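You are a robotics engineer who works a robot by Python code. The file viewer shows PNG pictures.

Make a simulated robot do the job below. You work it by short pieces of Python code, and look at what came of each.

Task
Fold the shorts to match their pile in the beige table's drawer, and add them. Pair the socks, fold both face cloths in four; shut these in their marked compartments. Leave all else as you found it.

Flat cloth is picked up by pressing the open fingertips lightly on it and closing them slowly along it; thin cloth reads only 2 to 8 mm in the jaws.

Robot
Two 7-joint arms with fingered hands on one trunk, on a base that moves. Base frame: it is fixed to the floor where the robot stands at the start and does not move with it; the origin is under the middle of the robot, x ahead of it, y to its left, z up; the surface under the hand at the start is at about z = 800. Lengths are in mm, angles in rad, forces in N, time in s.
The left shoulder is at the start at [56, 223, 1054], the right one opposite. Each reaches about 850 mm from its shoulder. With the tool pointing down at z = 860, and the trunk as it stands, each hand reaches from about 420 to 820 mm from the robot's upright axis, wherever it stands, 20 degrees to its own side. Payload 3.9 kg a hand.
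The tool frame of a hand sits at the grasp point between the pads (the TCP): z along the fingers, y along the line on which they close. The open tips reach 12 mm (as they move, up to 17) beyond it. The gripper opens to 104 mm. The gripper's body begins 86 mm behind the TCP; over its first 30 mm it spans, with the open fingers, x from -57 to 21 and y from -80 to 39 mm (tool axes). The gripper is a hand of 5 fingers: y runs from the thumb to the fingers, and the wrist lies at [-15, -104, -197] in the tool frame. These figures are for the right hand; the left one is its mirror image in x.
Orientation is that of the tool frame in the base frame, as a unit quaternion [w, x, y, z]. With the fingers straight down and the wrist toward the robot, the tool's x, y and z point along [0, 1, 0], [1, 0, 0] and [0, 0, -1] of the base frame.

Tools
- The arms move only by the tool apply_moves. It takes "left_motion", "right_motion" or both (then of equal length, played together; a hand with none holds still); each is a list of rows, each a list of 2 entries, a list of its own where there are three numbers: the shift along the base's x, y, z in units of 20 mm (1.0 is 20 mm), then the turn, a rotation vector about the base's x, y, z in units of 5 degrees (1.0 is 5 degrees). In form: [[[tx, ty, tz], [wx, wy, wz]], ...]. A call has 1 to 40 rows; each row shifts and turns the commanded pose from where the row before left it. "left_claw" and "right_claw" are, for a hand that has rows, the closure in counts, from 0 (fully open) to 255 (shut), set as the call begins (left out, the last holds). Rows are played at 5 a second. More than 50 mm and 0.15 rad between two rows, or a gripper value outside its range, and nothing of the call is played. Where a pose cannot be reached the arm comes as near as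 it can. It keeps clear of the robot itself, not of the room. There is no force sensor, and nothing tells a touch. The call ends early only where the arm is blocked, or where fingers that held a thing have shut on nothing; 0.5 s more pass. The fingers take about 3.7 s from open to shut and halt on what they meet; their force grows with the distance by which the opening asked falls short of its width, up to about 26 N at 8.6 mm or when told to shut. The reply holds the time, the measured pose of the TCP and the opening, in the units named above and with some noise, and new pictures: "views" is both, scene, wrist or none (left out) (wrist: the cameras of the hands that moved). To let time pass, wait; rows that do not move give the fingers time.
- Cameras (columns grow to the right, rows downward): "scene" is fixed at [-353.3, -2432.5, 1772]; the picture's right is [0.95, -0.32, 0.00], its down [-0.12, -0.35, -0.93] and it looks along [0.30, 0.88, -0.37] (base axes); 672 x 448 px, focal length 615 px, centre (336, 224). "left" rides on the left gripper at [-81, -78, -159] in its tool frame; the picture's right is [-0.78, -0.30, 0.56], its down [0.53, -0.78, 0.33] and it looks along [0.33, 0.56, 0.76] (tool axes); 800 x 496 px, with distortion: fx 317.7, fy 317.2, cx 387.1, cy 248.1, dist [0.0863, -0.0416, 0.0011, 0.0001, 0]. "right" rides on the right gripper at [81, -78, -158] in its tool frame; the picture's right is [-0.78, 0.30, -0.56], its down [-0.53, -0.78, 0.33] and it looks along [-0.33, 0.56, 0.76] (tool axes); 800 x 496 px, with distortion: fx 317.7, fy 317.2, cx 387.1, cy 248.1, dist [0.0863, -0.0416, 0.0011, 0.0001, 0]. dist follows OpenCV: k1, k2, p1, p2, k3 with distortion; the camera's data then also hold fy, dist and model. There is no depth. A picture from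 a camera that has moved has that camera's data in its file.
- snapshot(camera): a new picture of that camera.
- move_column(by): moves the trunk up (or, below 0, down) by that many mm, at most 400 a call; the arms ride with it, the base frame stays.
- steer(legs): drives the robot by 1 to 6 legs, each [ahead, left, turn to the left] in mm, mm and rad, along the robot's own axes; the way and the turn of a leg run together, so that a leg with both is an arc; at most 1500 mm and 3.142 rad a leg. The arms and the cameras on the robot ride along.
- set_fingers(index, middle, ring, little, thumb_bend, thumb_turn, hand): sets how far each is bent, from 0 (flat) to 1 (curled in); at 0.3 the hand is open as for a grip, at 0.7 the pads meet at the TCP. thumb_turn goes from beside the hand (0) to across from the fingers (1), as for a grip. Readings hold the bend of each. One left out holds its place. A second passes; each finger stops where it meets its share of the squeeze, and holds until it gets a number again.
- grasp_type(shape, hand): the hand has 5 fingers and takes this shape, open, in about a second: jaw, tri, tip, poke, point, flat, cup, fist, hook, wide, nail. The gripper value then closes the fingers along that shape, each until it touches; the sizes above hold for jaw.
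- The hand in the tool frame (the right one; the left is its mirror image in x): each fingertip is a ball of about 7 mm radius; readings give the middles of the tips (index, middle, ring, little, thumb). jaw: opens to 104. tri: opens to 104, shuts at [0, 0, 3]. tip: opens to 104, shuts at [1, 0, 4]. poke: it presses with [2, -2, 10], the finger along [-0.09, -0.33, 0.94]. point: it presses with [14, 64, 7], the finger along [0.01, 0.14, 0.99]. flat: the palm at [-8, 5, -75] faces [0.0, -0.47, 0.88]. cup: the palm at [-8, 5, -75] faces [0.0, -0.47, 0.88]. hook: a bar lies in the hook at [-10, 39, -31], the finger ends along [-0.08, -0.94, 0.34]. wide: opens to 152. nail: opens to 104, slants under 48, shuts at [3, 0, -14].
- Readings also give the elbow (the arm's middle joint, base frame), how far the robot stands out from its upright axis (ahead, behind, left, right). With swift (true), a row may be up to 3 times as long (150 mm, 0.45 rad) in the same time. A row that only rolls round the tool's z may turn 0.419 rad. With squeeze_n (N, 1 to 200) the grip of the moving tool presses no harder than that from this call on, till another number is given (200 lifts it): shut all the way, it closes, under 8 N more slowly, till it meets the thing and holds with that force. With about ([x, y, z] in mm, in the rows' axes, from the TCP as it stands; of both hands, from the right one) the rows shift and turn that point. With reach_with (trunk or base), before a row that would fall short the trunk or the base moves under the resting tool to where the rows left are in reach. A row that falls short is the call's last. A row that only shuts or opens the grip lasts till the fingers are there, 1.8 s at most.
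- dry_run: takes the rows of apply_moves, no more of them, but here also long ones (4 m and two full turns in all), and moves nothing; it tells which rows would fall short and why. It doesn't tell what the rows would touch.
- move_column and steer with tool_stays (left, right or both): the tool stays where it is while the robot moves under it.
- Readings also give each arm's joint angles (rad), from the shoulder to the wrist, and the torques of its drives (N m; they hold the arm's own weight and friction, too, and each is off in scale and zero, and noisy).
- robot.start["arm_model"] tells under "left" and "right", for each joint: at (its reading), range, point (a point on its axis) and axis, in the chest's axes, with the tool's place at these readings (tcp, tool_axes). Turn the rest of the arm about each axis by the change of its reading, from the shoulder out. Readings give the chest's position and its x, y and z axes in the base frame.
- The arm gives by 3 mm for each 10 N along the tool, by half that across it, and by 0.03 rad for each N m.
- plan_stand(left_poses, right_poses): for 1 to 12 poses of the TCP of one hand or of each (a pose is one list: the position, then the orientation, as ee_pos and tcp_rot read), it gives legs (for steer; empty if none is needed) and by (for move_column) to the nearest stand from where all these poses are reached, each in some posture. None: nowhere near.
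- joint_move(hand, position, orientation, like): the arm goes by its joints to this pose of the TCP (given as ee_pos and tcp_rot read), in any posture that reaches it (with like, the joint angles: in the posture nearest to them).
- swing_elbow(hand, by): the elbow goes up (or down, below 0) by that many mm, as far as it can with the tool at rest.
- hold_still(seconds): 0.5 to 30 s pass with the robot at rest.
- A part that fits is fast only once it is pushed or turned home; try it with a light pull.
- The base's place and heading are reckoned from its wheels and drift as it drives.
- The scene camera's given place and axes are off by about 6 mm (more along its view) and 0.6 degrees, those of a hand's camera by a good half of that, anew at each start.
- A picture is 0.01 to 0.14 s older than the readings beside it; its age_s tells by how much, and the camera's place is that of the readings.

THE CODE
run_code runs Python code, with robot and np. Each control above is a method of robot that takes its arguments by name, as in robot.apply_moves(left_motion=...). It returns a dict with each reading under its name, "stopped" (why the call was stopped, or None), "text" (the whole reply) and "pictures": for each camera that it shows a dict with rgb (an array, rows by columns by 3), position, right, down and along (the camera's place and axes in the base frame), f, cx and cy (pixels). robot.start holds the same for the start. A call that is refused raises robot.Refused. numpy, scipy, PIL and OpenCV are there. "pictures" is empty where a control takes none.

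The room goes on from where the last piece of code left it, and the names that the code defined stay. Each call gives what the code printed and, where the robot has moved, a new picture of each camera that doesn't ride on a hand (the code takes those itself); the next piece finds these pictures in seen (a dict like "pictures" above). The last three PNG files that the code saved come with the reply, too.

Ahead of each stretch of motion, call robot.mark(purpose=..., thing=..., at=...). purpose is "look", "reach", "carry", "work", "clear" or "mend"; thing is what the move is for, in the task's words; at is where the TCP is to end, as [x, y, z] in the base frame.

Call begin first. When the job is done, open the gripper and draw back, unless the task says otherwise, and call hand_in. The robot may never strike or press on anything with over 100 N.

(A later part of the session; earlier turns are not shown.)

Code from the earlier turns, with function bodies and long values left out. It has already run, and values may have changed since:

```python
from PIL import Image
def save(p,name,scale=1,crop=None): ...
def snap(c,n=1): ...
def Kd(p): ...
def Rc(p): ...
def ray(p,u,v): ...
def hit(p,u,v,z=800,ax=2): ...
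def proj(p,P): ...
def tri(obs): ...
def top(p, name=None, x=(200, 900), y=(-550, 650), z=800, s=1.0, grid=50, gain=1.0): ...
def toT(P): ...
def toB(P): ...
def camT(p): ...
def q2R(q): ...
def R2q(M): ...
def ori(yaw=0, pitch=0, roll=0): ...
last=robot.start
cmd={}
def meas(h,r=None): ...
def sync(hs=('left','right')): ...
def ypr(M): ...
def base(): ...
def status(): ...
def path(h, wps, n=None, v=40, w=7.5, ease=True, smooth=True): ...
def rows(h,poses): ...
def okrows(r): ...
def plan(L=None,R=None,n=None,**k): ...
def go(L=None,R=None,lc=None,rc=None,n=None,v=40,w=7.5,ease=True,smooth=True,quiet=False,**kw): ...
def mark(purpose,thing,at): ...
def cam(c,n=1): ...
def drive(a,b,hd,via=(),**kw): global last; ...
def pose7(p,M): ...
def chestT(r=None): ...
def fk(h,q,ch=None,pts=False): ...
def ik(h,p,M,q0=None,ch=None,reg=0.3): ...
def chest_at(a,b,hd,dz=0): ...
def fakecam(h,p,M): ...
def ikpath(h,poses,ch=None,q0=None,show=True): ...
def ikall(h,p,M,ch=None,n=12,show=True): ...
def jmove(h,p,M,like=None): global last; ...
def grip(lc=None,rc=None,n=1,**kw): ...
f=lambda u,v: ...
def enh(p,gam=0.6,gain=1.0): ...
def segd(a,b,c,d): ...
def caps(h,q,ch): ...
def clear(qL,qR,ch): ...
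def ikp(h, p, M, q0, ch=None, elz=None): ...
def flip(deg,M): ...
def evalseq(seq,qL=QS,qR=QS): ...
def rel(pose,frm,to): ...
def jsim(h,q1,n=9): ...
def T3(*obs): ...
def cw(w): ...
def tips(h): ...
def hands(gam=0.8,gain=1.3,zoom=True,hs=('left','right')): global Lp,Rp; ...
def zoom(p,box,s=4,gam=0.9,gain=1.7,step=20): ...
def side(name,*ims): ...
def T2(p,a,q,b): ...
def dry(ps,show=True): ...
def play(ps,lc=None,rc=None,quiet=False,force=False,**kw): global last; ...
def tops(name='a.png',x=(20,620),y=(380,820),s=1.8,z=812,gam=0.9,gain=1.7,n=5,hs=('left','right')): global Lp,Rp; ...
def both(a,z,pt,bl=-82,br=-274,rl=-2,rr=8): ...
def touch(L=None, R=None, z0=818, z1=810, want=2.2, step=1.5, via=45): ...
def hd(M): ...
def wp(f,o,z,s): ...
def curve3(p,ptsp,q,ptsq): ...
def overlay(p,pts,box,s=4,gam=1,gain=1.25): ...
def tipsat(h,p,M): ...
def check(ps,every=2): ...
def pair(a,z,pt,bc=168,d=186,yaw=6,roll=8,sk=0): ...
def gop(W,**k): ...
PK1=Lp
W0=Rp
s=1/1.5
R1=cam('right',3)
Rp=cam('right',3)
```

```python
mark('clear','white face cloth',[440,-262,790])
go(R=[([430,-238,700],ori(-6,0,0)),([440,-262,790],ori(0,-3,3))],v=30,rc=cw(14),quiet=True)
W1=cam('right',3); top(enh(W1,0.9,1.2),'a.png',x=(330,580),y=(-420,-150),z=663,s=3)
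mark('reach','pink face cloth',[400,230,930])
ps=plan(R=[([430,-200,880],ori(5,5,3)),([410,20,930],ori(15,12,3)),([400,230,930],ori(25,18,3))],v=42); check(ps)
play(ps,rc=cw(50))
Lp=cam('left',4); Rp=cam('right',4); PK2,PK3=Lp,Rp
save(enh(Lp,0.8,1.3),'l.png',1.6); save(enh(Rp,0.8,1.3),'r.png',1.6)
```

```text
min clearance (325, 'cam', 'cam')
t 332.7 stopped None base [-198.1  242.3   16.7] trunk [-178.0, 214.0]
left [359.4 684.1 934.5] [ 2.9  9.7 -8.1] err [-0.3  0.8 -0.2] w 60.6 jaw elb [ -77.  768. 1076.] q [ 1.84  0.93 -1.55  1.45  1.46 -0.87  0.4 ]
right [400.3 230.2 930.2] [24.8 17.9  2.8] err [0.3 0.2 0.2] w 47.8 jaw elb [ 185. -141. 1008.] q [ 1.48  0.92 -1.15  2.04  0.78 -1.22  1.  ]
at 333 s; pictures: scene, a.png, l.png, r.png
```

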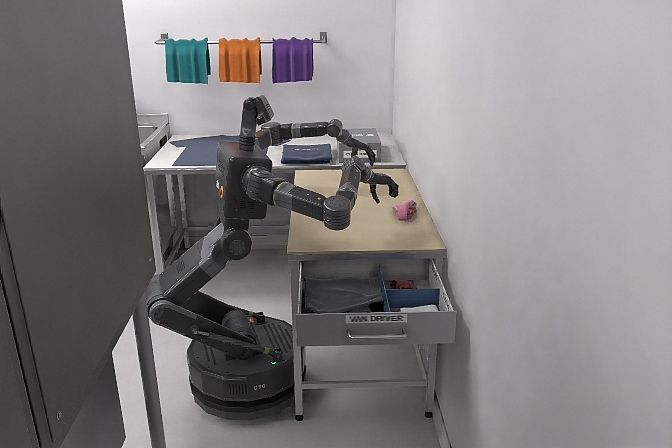

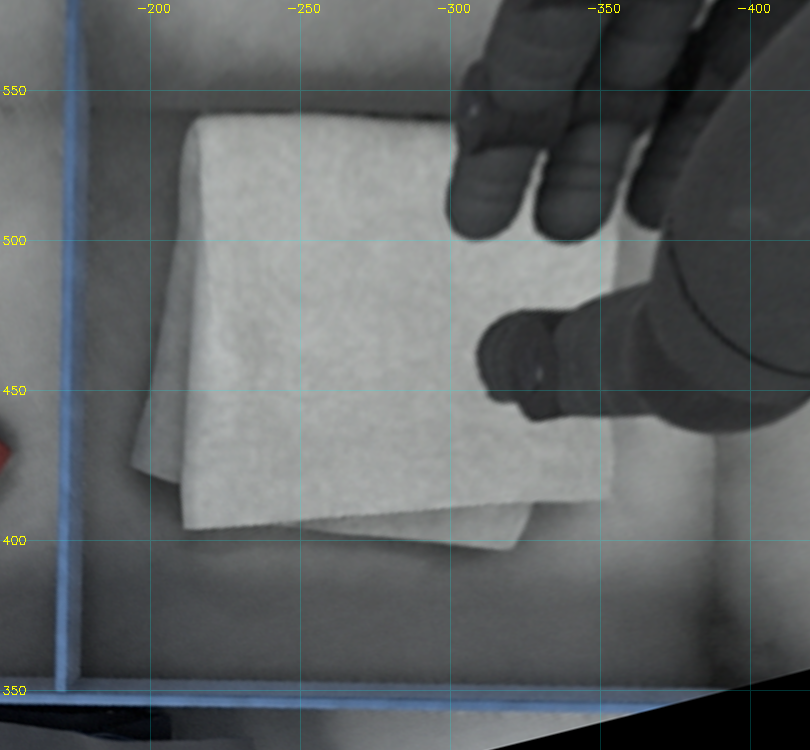

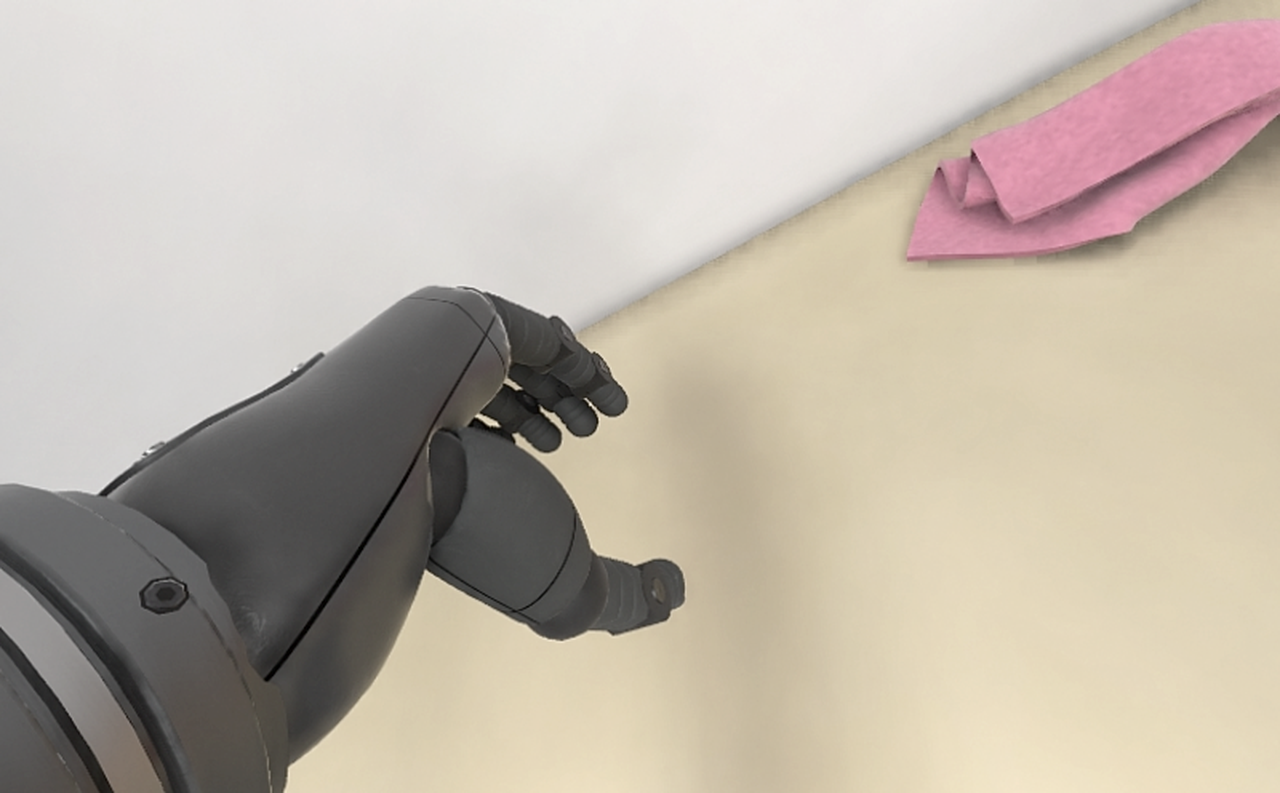

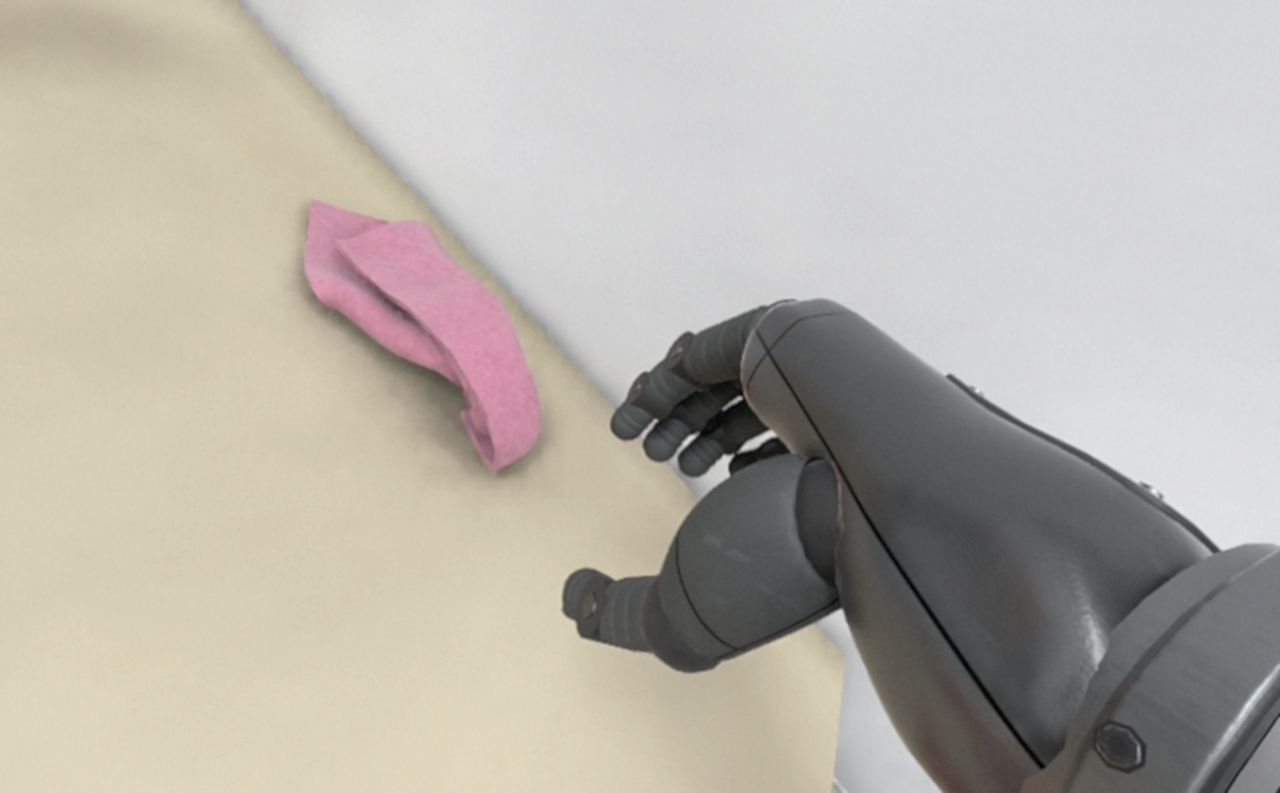

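```python
Image.fromarray(np.asarray(zoom(PK3,(170,110,360,310),5,0.8,1.2,20))).save('r.png')
Image.fromarray(np.asarray(zoom(PK1,(400,100,650,270),5,0.8,1.4,20))).save('l.png')
Image.fromarray(np.asarray(zoom(PK2,(550,0,800,180),5,0.8,1.2,20))).save('a.png')
```

```text
at 333 s; pictures: r.png, l.png, a.png
```

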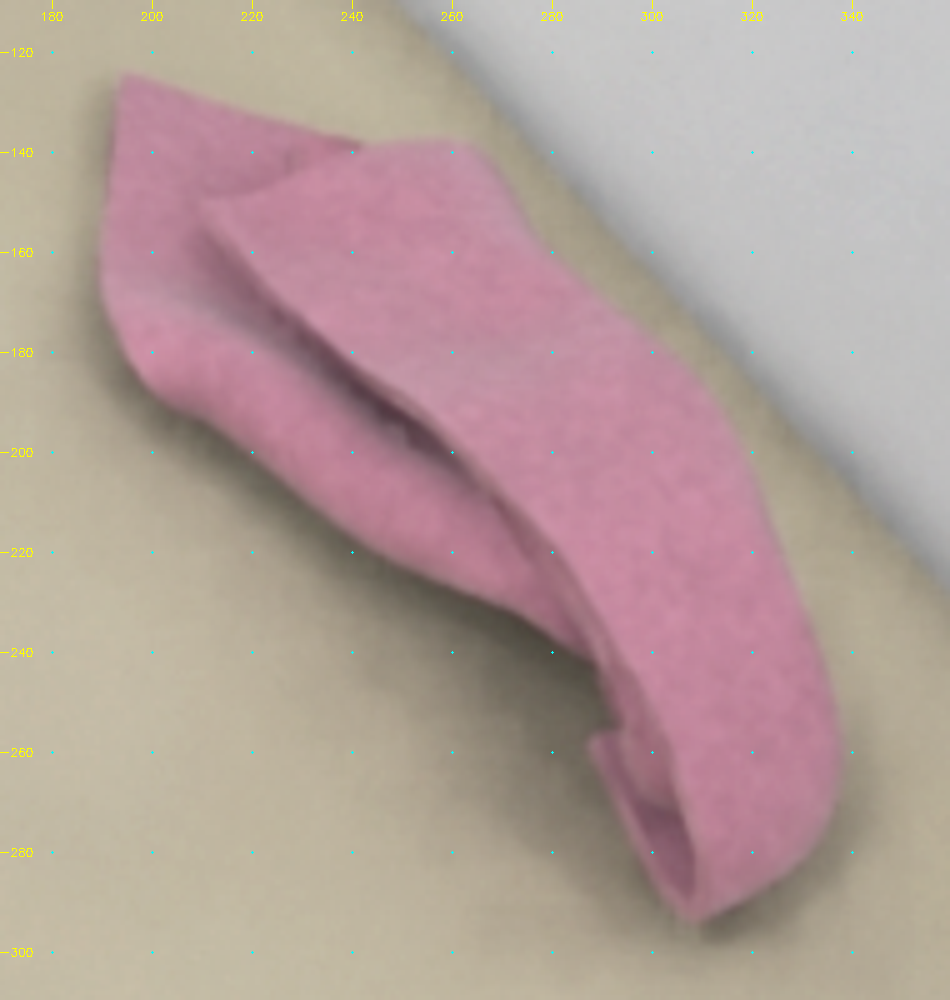

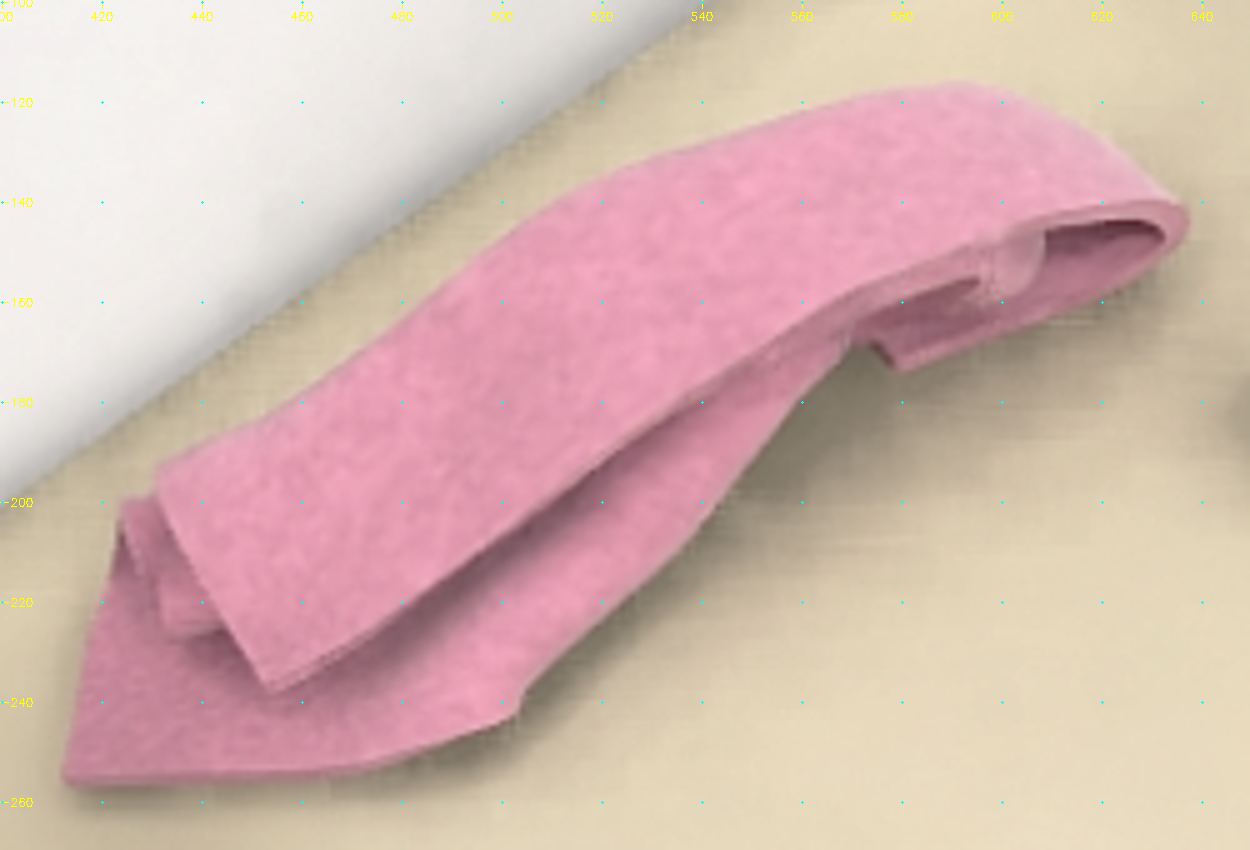

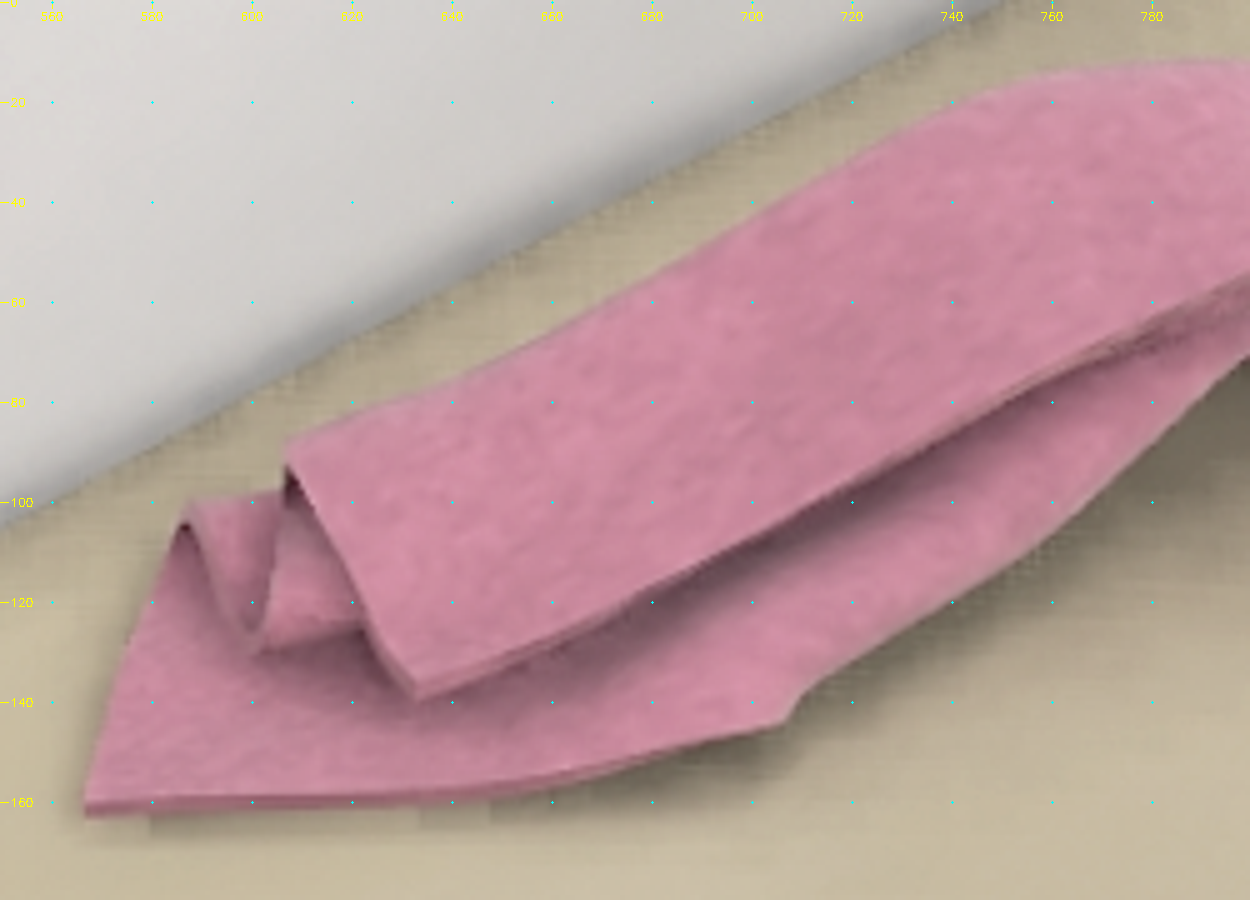

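```python
print('C1 top corner',T2(PK2,(633,137),PK3,(210,151)),T2(PK1,(454,236),PK3,(210,151)))
print('C2 low corner',T2(PK2,(566.5,160),PK3,(194,124.5)),T2(PK1,(413,254),PK3,(194,124.5)))
print('C3 under loop',T2(PK1,(579,172),PK3,(288,257)))
print('loop tip',T2(PK1,(636,143),PK3,(309,292)))
print('band back left',T2(PK2,(607,89),PK3,(262,138)))
print('lower bend',T2(PK2,(707,143),PK3,(201,188)))
print('pleat front',T2(PK2,(602,129),PK3,(228,141)))
E=curve3(PK3,[(220,163),(232,176),(244,186),(256,194),(268,206),(280,222),(290,238),(298,252),(304,264),(307,278)],PK1,[(454,236),(480,221),(500,207),(520,192),(540,178),(560,165),(575,156),(590,150),(605,145),(620,141),(632,140),(636,143)])
print(E.round())
Rq=enh(PK3,0.8,1.2); side('a.png',top(Rq,None,x=(420,640),y=(240,540),z=835,s=3),top(enh(PK1,0.8,1.4),None,x=(420,640),y=(240,540),z=835,s=3))
print('table back edge',hit(PK3,150,3,800).round(),hit(PK3,300,160,800).round(),hit(PK3,520,405,800).round(),hit(PK2,400,188,800).round(),hit(PK2,700,24,800).round())
```

```text
C1 top corner (array([496.9, 462.7, 819.2]), np.float64(3.3)) (array([490. , 455. , 828.2]), np.float64(4.2))
C2 low corner (array([517.7, 511.4, 808.8]), np.float64(3.2)) (array([509.9, 501.7, 818.8]), np.float64(4.5))
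C3 under loop (array([481.1, 322.3, 812.4]), np.float64(3.0))
loop tip (array([464.4, 279.1, 821. ]), np.float64(4.2))
band back left (array([551. , 454.6, 839.5]), np.float64(3.1))
lower bend (array([462.3, 426.5, 810.9]), np.float64(3.4))
pleat front (array([526.4, 473.2, 819.1]), np.float64(2.1))
[[506. 453. 810.]
 [527. 451. 786.]
 [402. 347. 913.]
 [514. 408. 803.]
 [512. 387. 806.]
 [533. 376. 780.]
 [570. 368. 736.]
 [624. 364. 671.]
 [707. 366. 571.]
 [457. 289. 836.]]
table back edge [623. 751. 800.] [627. 443. 800.] [609.  -5. 800.] [630. 692. 800.] [626. 315. 800.]
at 333 s; pictures: a.png
```

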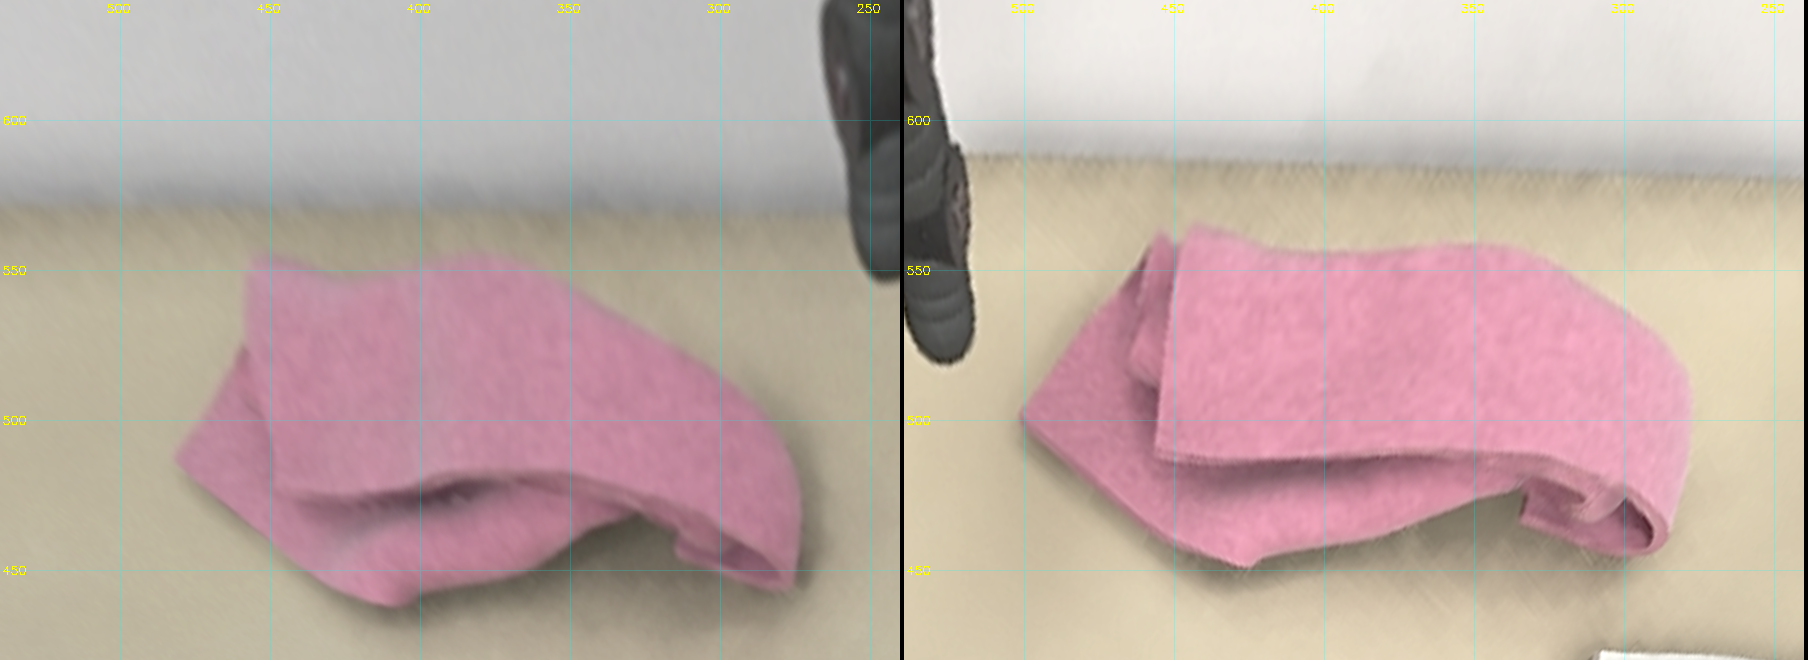

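```python
ps=plan(L=[([420,520,915],ori(0,28,-8)),([462,447,868],ori(0,40,-6))],v=30); check(ps)
q=np.array(last['left_joint angles']);ch=chestT()
for p,M in ps['left'][::3]+[(np.array([503,447,828.]),ori(0,40,-6))]:
    q,e=ik('left',p,M,q,ch,reg=2); print(p.round(),round(e,1),q.round(2),fk('left',q,ch,True)[2][3].round())
mark('reach','pink face cloth',[462,447,868])
play(ps,lc=cw(32))
Lp=cam('left',4); Rp=cam('right',4); PK4=Lp
Image.fromarray(np.asarray(zoom(Lp,(300,150,620,400),3.6,0.8,1.3,20))).save('l.png')
save(enh(Rp,0.8,1.3),'r.png',1.6); print(tips('left').round(1))
```

```text
min clearance (123, 'cam', 'fing')
[364. 667. 935.] 0.0 [ 1.84  0.91 -1.56  1.49  1.4  -0.84  0.48] [ -72.  768. 1074.]
[392. 585. 928.] 0.0 [ 1.74  0.82 -1.51  1.64  1.   -0.77  0.87] [ -44.  755. 1054.]
[424. 512. 913.] 0.0 [ 1.58  0.67 -1.43  1.67  0.56 -0.79  1.16] [  -6.  725. 1014.]
[457. 454. 874.] 0.0 [ 1.39  0.48 -1.37  1.58  0.08 -0.8   1.37] [ 25. 678. 954.]
[503. 447. 828.] 0.0 [ 1.32  0.34 -1.36  1.3  -0.07 -0.65  1.44] [ 44. 638. 929.]
t 336.0 stopped None base [-198.1  242.3   16.7] trunk [-178.0, 214.0]
left [461.9 449.2 867.7] [-0.  39.8 -6.1] err [-0.1  2.2 -0.3] w 30.7 jaw elb [ 27. 675. 960.] q [ 1.41  0.48 -1.43  1.57  0.02 -0.79  1.47]
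right [400.7 229.4 929.4] [24.8 17.9  2.8] err [ 0.7 -0.6 -0.6] w 47.8 jaw elb [ 185. -141. 1008.] q [ 1.48  0.92 -1.15  2.04  0.78 -1.22  1.  ]
[[483.3 444.2 879.7]
 [481.6 460.8 878.7]
 [479.3 478.6 879.6]
 [474.5 493.9 889.3]
 [445.1 446.6 849.5]]
at 336 s; pictures: scene, l.png, r.png
```

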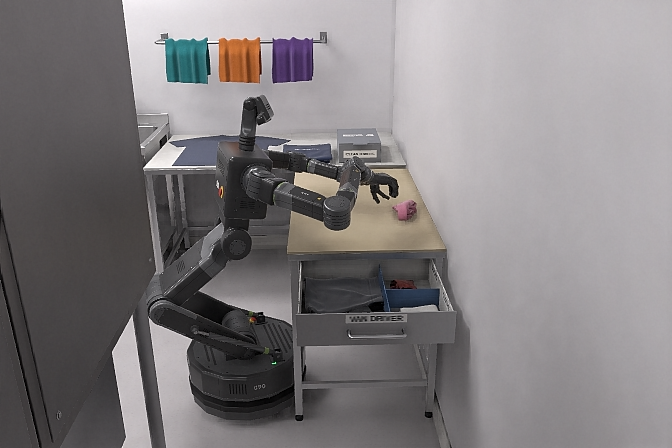

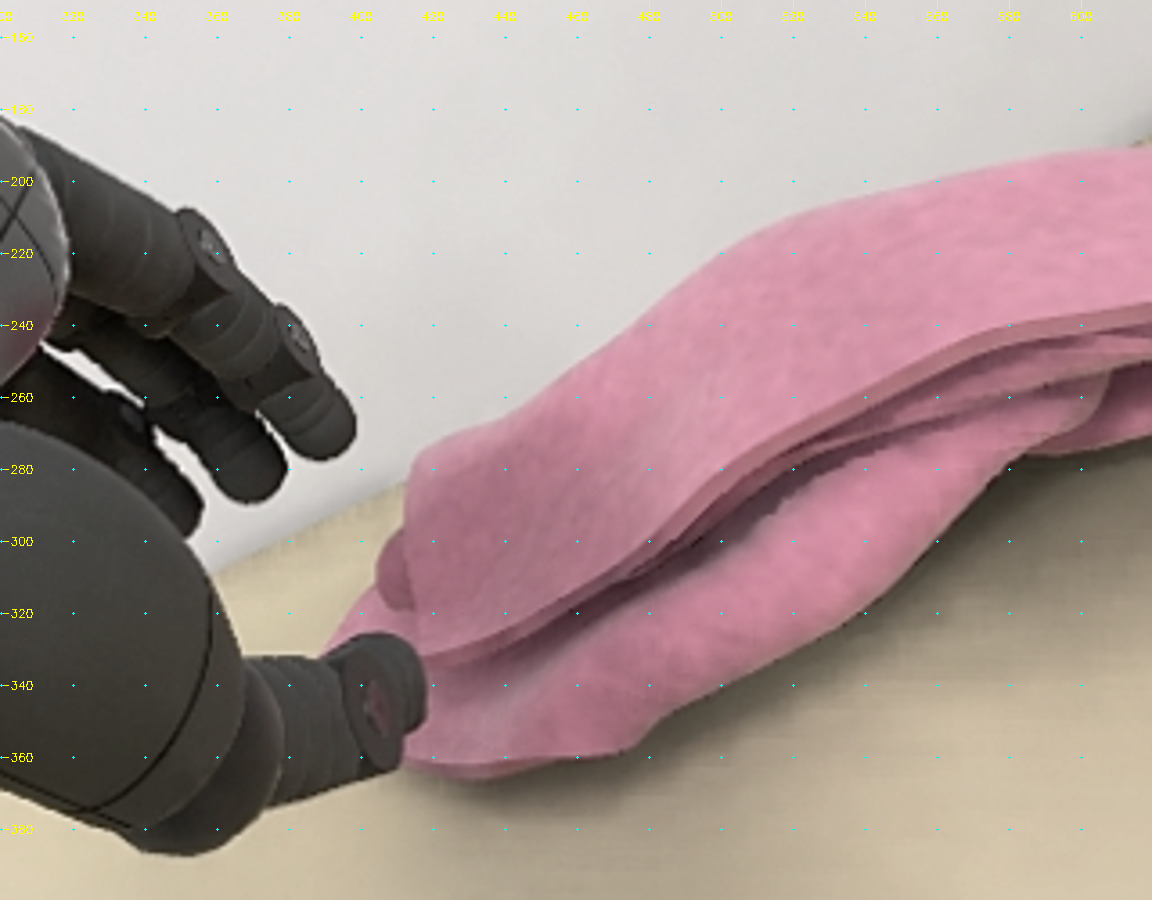

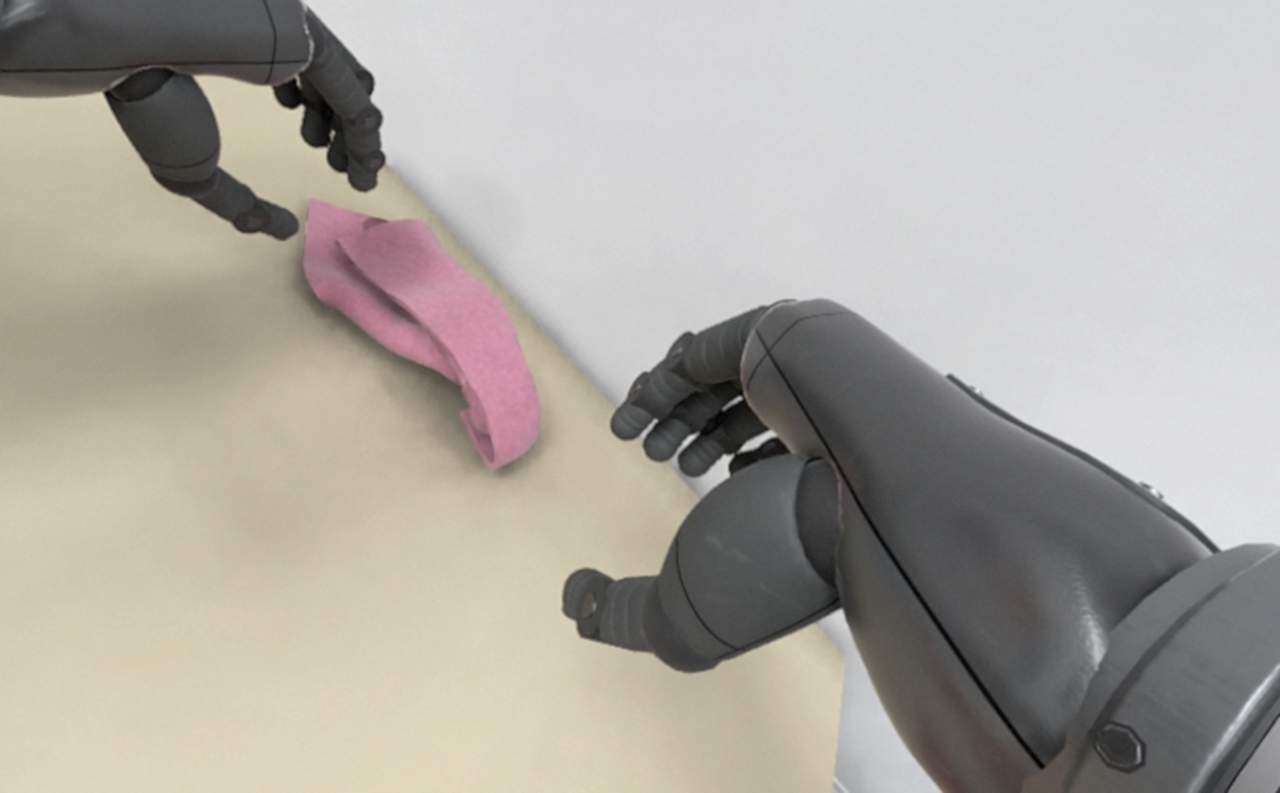

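```python
print('C1',T2(PK2,(633,137.5),PK4,(415.5,334)),T2(PK3,(210,151),PK4,(415.5,334)))
print('band back left',T2(PK2,(607,89),PK4,(416,277)))
print('lower bend',T2(PK2,(707,143),PK4,(474,358)))
E=curve3(PK2,[(645,134),(660,128),(680,118),(700,107),(730,91),(760,73),(790,58)],PK4,[(415,334),(430,331),(445,324),(460,315),(475,305),(490,294),(505,282),(520,272),(540,262),(560,251),(580,243),(600,239),(620,235)]); print(E.round())
print('lower front edge',curve3(PK2,[(640,158),(660,156),(680,151),(700,146)],PK4,[(395,352),(410,362),(430,364),(450,362),(474,358)]).round())
print('thumb in right cam',proj(Rp,tips('left')[[0,4]]).round(1)*1.6)
print(np.array(PK4['position']).round(),np.array(PK2['position']).round())
```

```text
C1 (array([499.8, 462.3, 820.3]), np.float64(0.2)) (array([485.7, 455.4, 827.6]), np.float64(2.1))
band back left (array([554.9, 453.5, 839.2]), np.float64(1.1))
lower bend (array([467. , 424.3, 809.4]), np.float64(0.6))
[[499. 453. 819.]
 [496. 443. 820.]
 [494. 429. 823.]
 [492. 415. 827.]
 [487. 397. 834.]
 [484. 378. 841.]
 [480. 358. 846.]]
lower front edge [[479. 469. 815.]
 [473. 457. 813.]
 [456. 454. 829.]
 [443. 451. 842.]]
thumb in right cam [[368.96 183.04]
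 [288.64 226.56]]
[299. 377. 948.] [ 258.  619. 1088.]
at 336 s; pictures: none, as the robot has not moved
```

```python
mark('reach','pink face cloth',[510,450,830])
M=ori(0,40,-6)
go(L=[([494,450,848],M),([502,450,832],M),([510,450,830],M)],v=10)
L1=cam('left',2)
mark('work','pink face cloth',[510,450,830])
grip(lc=255,n=6)
Lp=cam('left',3); Rp=cam('right',3)
side('l.png',np.asarray(zoom(L1,(320,200,560,400),3.4,0.8,1.3,40)),np.asarray(zoom(Lp,(320,200,560,400),3.4,0.8,1.3,40)))
Image.fromarray(np.asarray(zoom(Rp,(150,80,360,310),4,0.8,1.2,40))).save('r.png'); print(tips('left').round(1))
```

```text
t 337.9 stopped None base [-198.1  242.3   16.7] trunk [-178.0, 214.0]
left [509.2 451.6 829.9] [-0.2 39.8 -6.1] err [-0.8  1.6 -0.1] w 30.7 jaw elb [ 47. 640. 945.] q [ 1.37  0.35 -1.43  1.28 -0.06 -0.62  1.5 ]
right [400.7 229.3 929.5] [24.8 17.9  3. ] err [ 0.7 -0.7 -0.5] w 47.8 jaw elb [ 185. -141. 1008.] q [ 1.48  0.92 -1.15  2.04  0.78 -1.22  1.  ]
t 344.1 stopped None base [-198.1  242.3   16.7] trunk [-178.0, 214.0]
left [509.5 451.7 829.8] [-0.  39.8 -6.1] err [-0.5  1.7 -0.2] w 0.0 jaw elb [ 47. 640. 945.] q [ 1.37  0.35 -1.42  1.28 -0.06 -0.62  1.5 ]
right [400.7 229.3 929.4] [24.8 17.9  3. ] err [ 0.7 -0.7 -0.6] w 47.8 jaw elb [ 185. -141. 1008.] q [ 1.48  0.92 -1.15  2.04  0.78 -1.22  1.  ]
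[[514.  444.2 829.5]
 [511.1 462.5 825.2]
 [510.2 477.7 826.3]
 [504.5 494.5 835.7]
 [511.  452.5 827.6]]
at 345 s; pictures: scene, l.png, r.png
```

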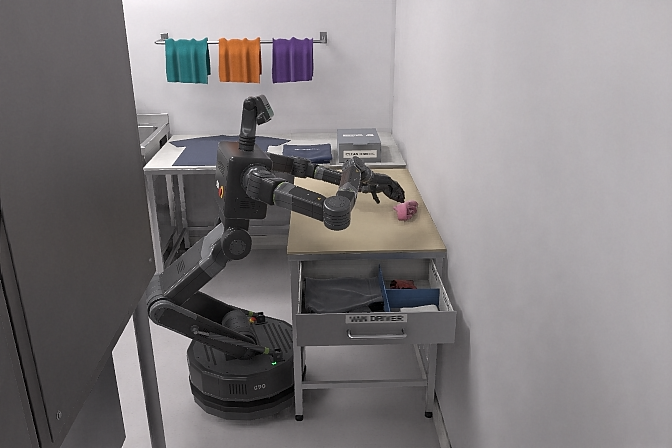

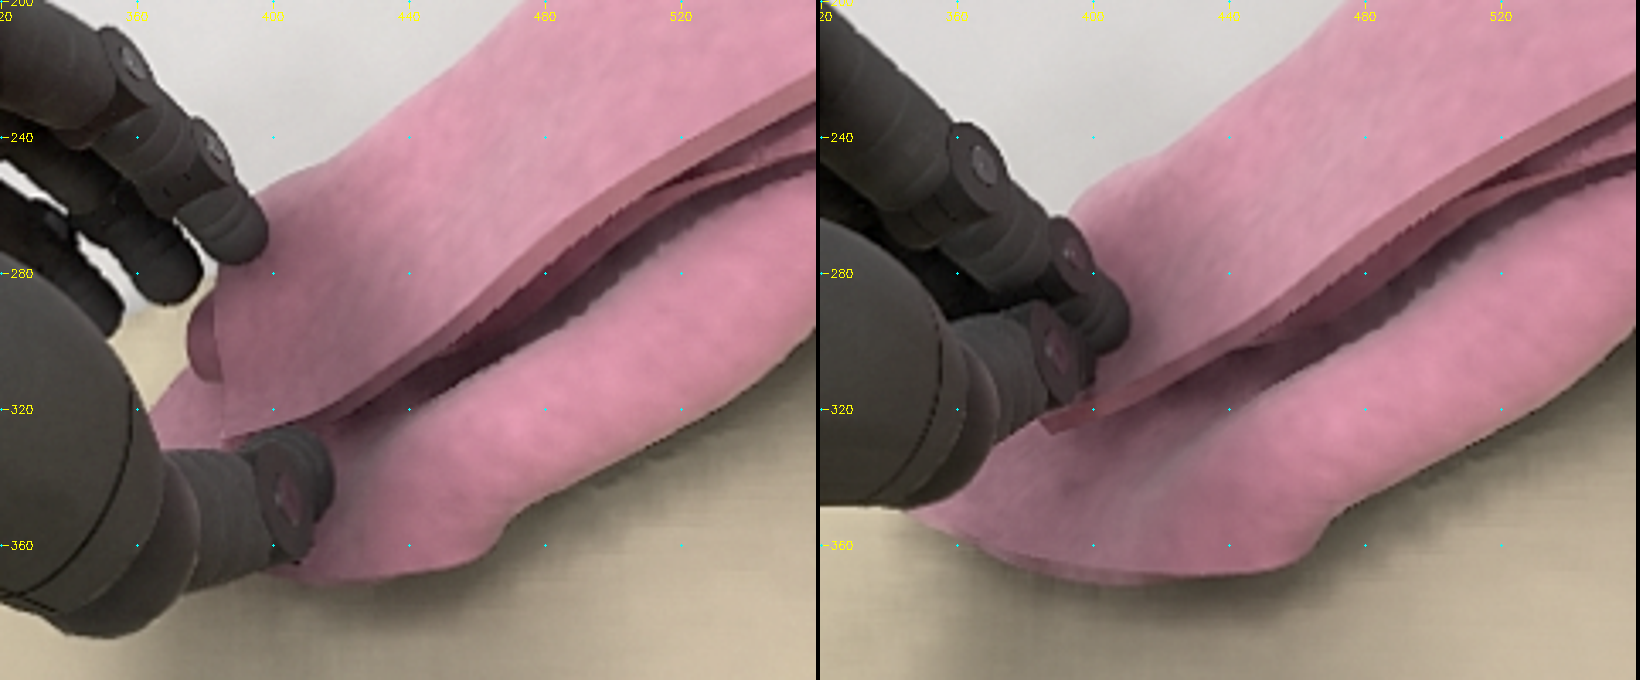

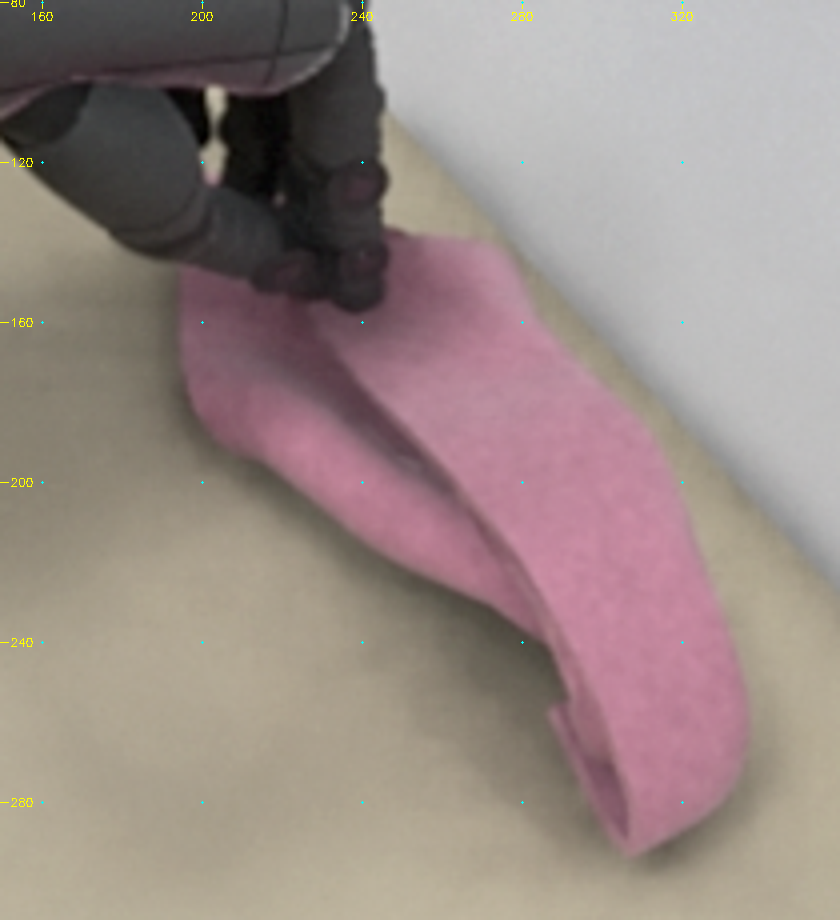

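```python
mark('mend','pink face cloth',[506,449,831])
M=ori(0,48,-6)
go(L=[([504,449,838],ori(0,44,-6))],lc=cw(36),n=5,quiet=True)
go(L=[([505,448,830.5],M)],n=3)
Lp=cam('left',3); Rp=cam('right',3); PK5=Lp
Image.fromarray(np.asarray(zoom(Lp,(320,220,540,400),5,0.8,1.3,20))).save('l.png')
Image.fromarray(np.asarray(zoom(Rp,(150,80,300,230),6,0.8,1.2,20))).save('r.png'); print(tips('left').round(1))
```

```text
t 347.4 stopped None base [-198.1  242.3   16.7] trunk [-178.0, 214.0]
left [504.3 450.1 831.5] [-0.1 47.9 -6.3] err [-0.7  2.1  1. ] w 34.1 jaw elb [ 34. 637. 914.] q [ 1.26  0.35 -1.34  1.31 -0.39 -0.63  1.67]
right [400.5 229.3 930. ] [24.8 17.9  2.8] err [ 0.5 -0.7 -0. ] w 47.8 jaw elb [ 185. -141. 1008.] q [ 1.48  0.92 -1.15  2.04  0.78 -1.22  1.  ]
[[524.1 445.7 848.9]
 [523.8 463.4 845.5]
 [521.3 479.6 846.7]
 [514.3 496.3 856.6]
 [490.5 448.  811.5]]
at 347 s; pictures: scene, l.png, r.png
```

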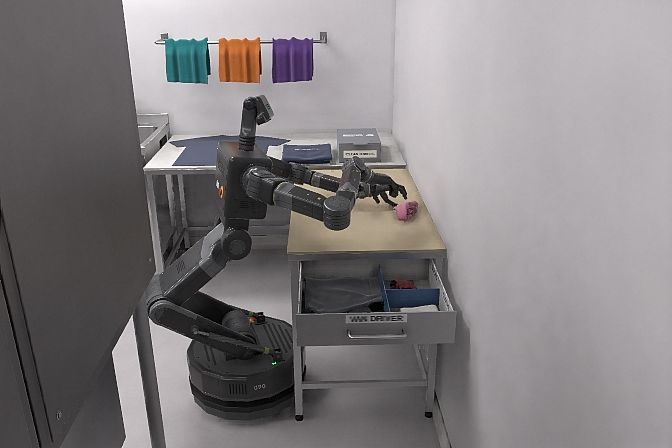

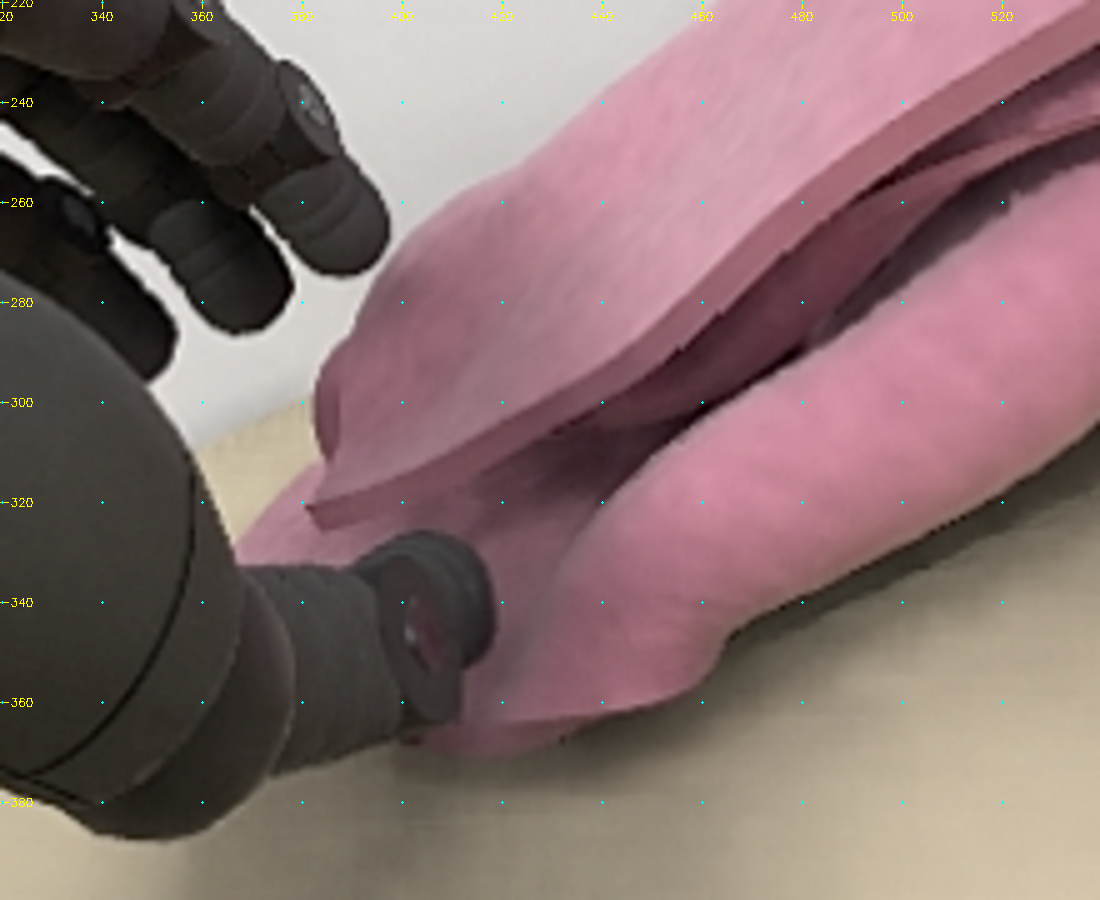

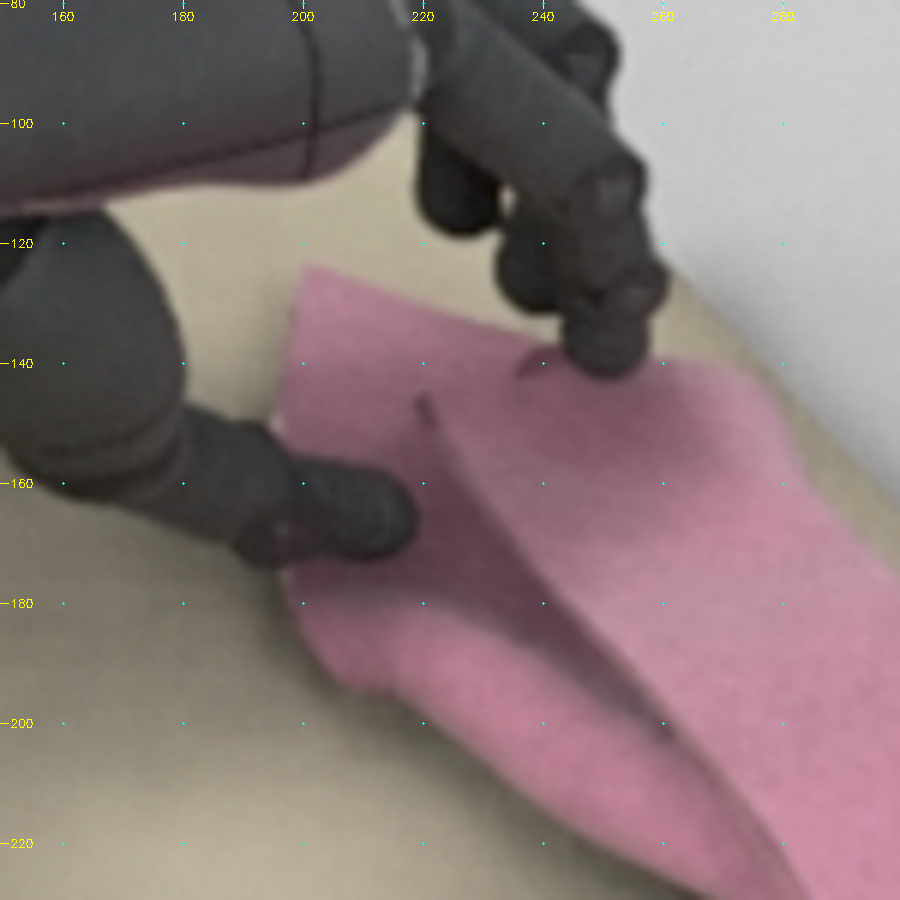

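```python
th=tips('left')[4]
print('thumb',th.round(1),proj(Lp,th[None]).round(1),proj(Rp,th[None]).round(1),T2(Lp,(405,339),Rp,(210.5,165.5)))
print('C1',T2(Lp,(382,322.5),Rp,(220,147)))
print(curve3(Lp,[(400,316.5),(420,307),(440,295),(460,280)],Rp,[(220,147),(226,160),(233,171),(240,179),(250,190),(262,202)]).round(1))
```

```text
thumb [490.5 448.  811.5] [[407.3 345.9]] [[214.3 165.2]] (array([477.1, 440.5, 821.8]), np.float64(0.8))
C1 (array([500.3, 458.3, 826.3]), np.float64(0.8))
[[493.8 444.  827.8]
 [487.  428.3 830.7]
 [481.7 414.2 834.2]
 [476.7 400.9 838.8]]
at 347 s; pictures: none, as the robot has not moved
```

```python
M=ori(0,48,-6)
mark('mend','pink face cloth',[526,444,832])
go(L=[([510,438,832.3],M),([523,437,832.3],M),([527,443,832.5],M)],v=6)
Lp=cam('left',3); Rp=cam('right',3)
Image.fromarray(np.asarray(zoom(Lp,(320,220,540,400),5,0.8,1.3,20))).save('l.png')
Image.fromarray(np.asarray(zoom(Rp,(170,80,320,230),6,0.8,1.2,20))).save('r.png'); print(tips('left').round(1))
```

```text
t 349.1 stopped None base [-198.1  242.3   16.7] trunk [-178.0, 214.0]
left [526.1 444.6 832.9] [-0.1 47.9 -6.3] err [-0.9  1.6  0.4] w 34.8 jaw elb [ 47. 619. 916.] q [ 1.27  0.28 -1.32  1.19 -0.39 -0.58  1.67]
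right [400.8 229.2 929.4] [24.8 17.9  3. ] err [ 0.8 -0.8 -0.6] w 47.8 jaw elb [ 185. -141. 1008.] q [ 1.48  0.92 -1.15  2.04  0.78 -1.22  1.  ]
[[546.  440.3 850.3]
 [545.7 458.  846.9]
 [543.2 474.1 848.1]
 [536.2 490.9 858. ]
 [510.9 441.4 811.6]]
at 349 s; pictures: scene, l.png, r.png
```

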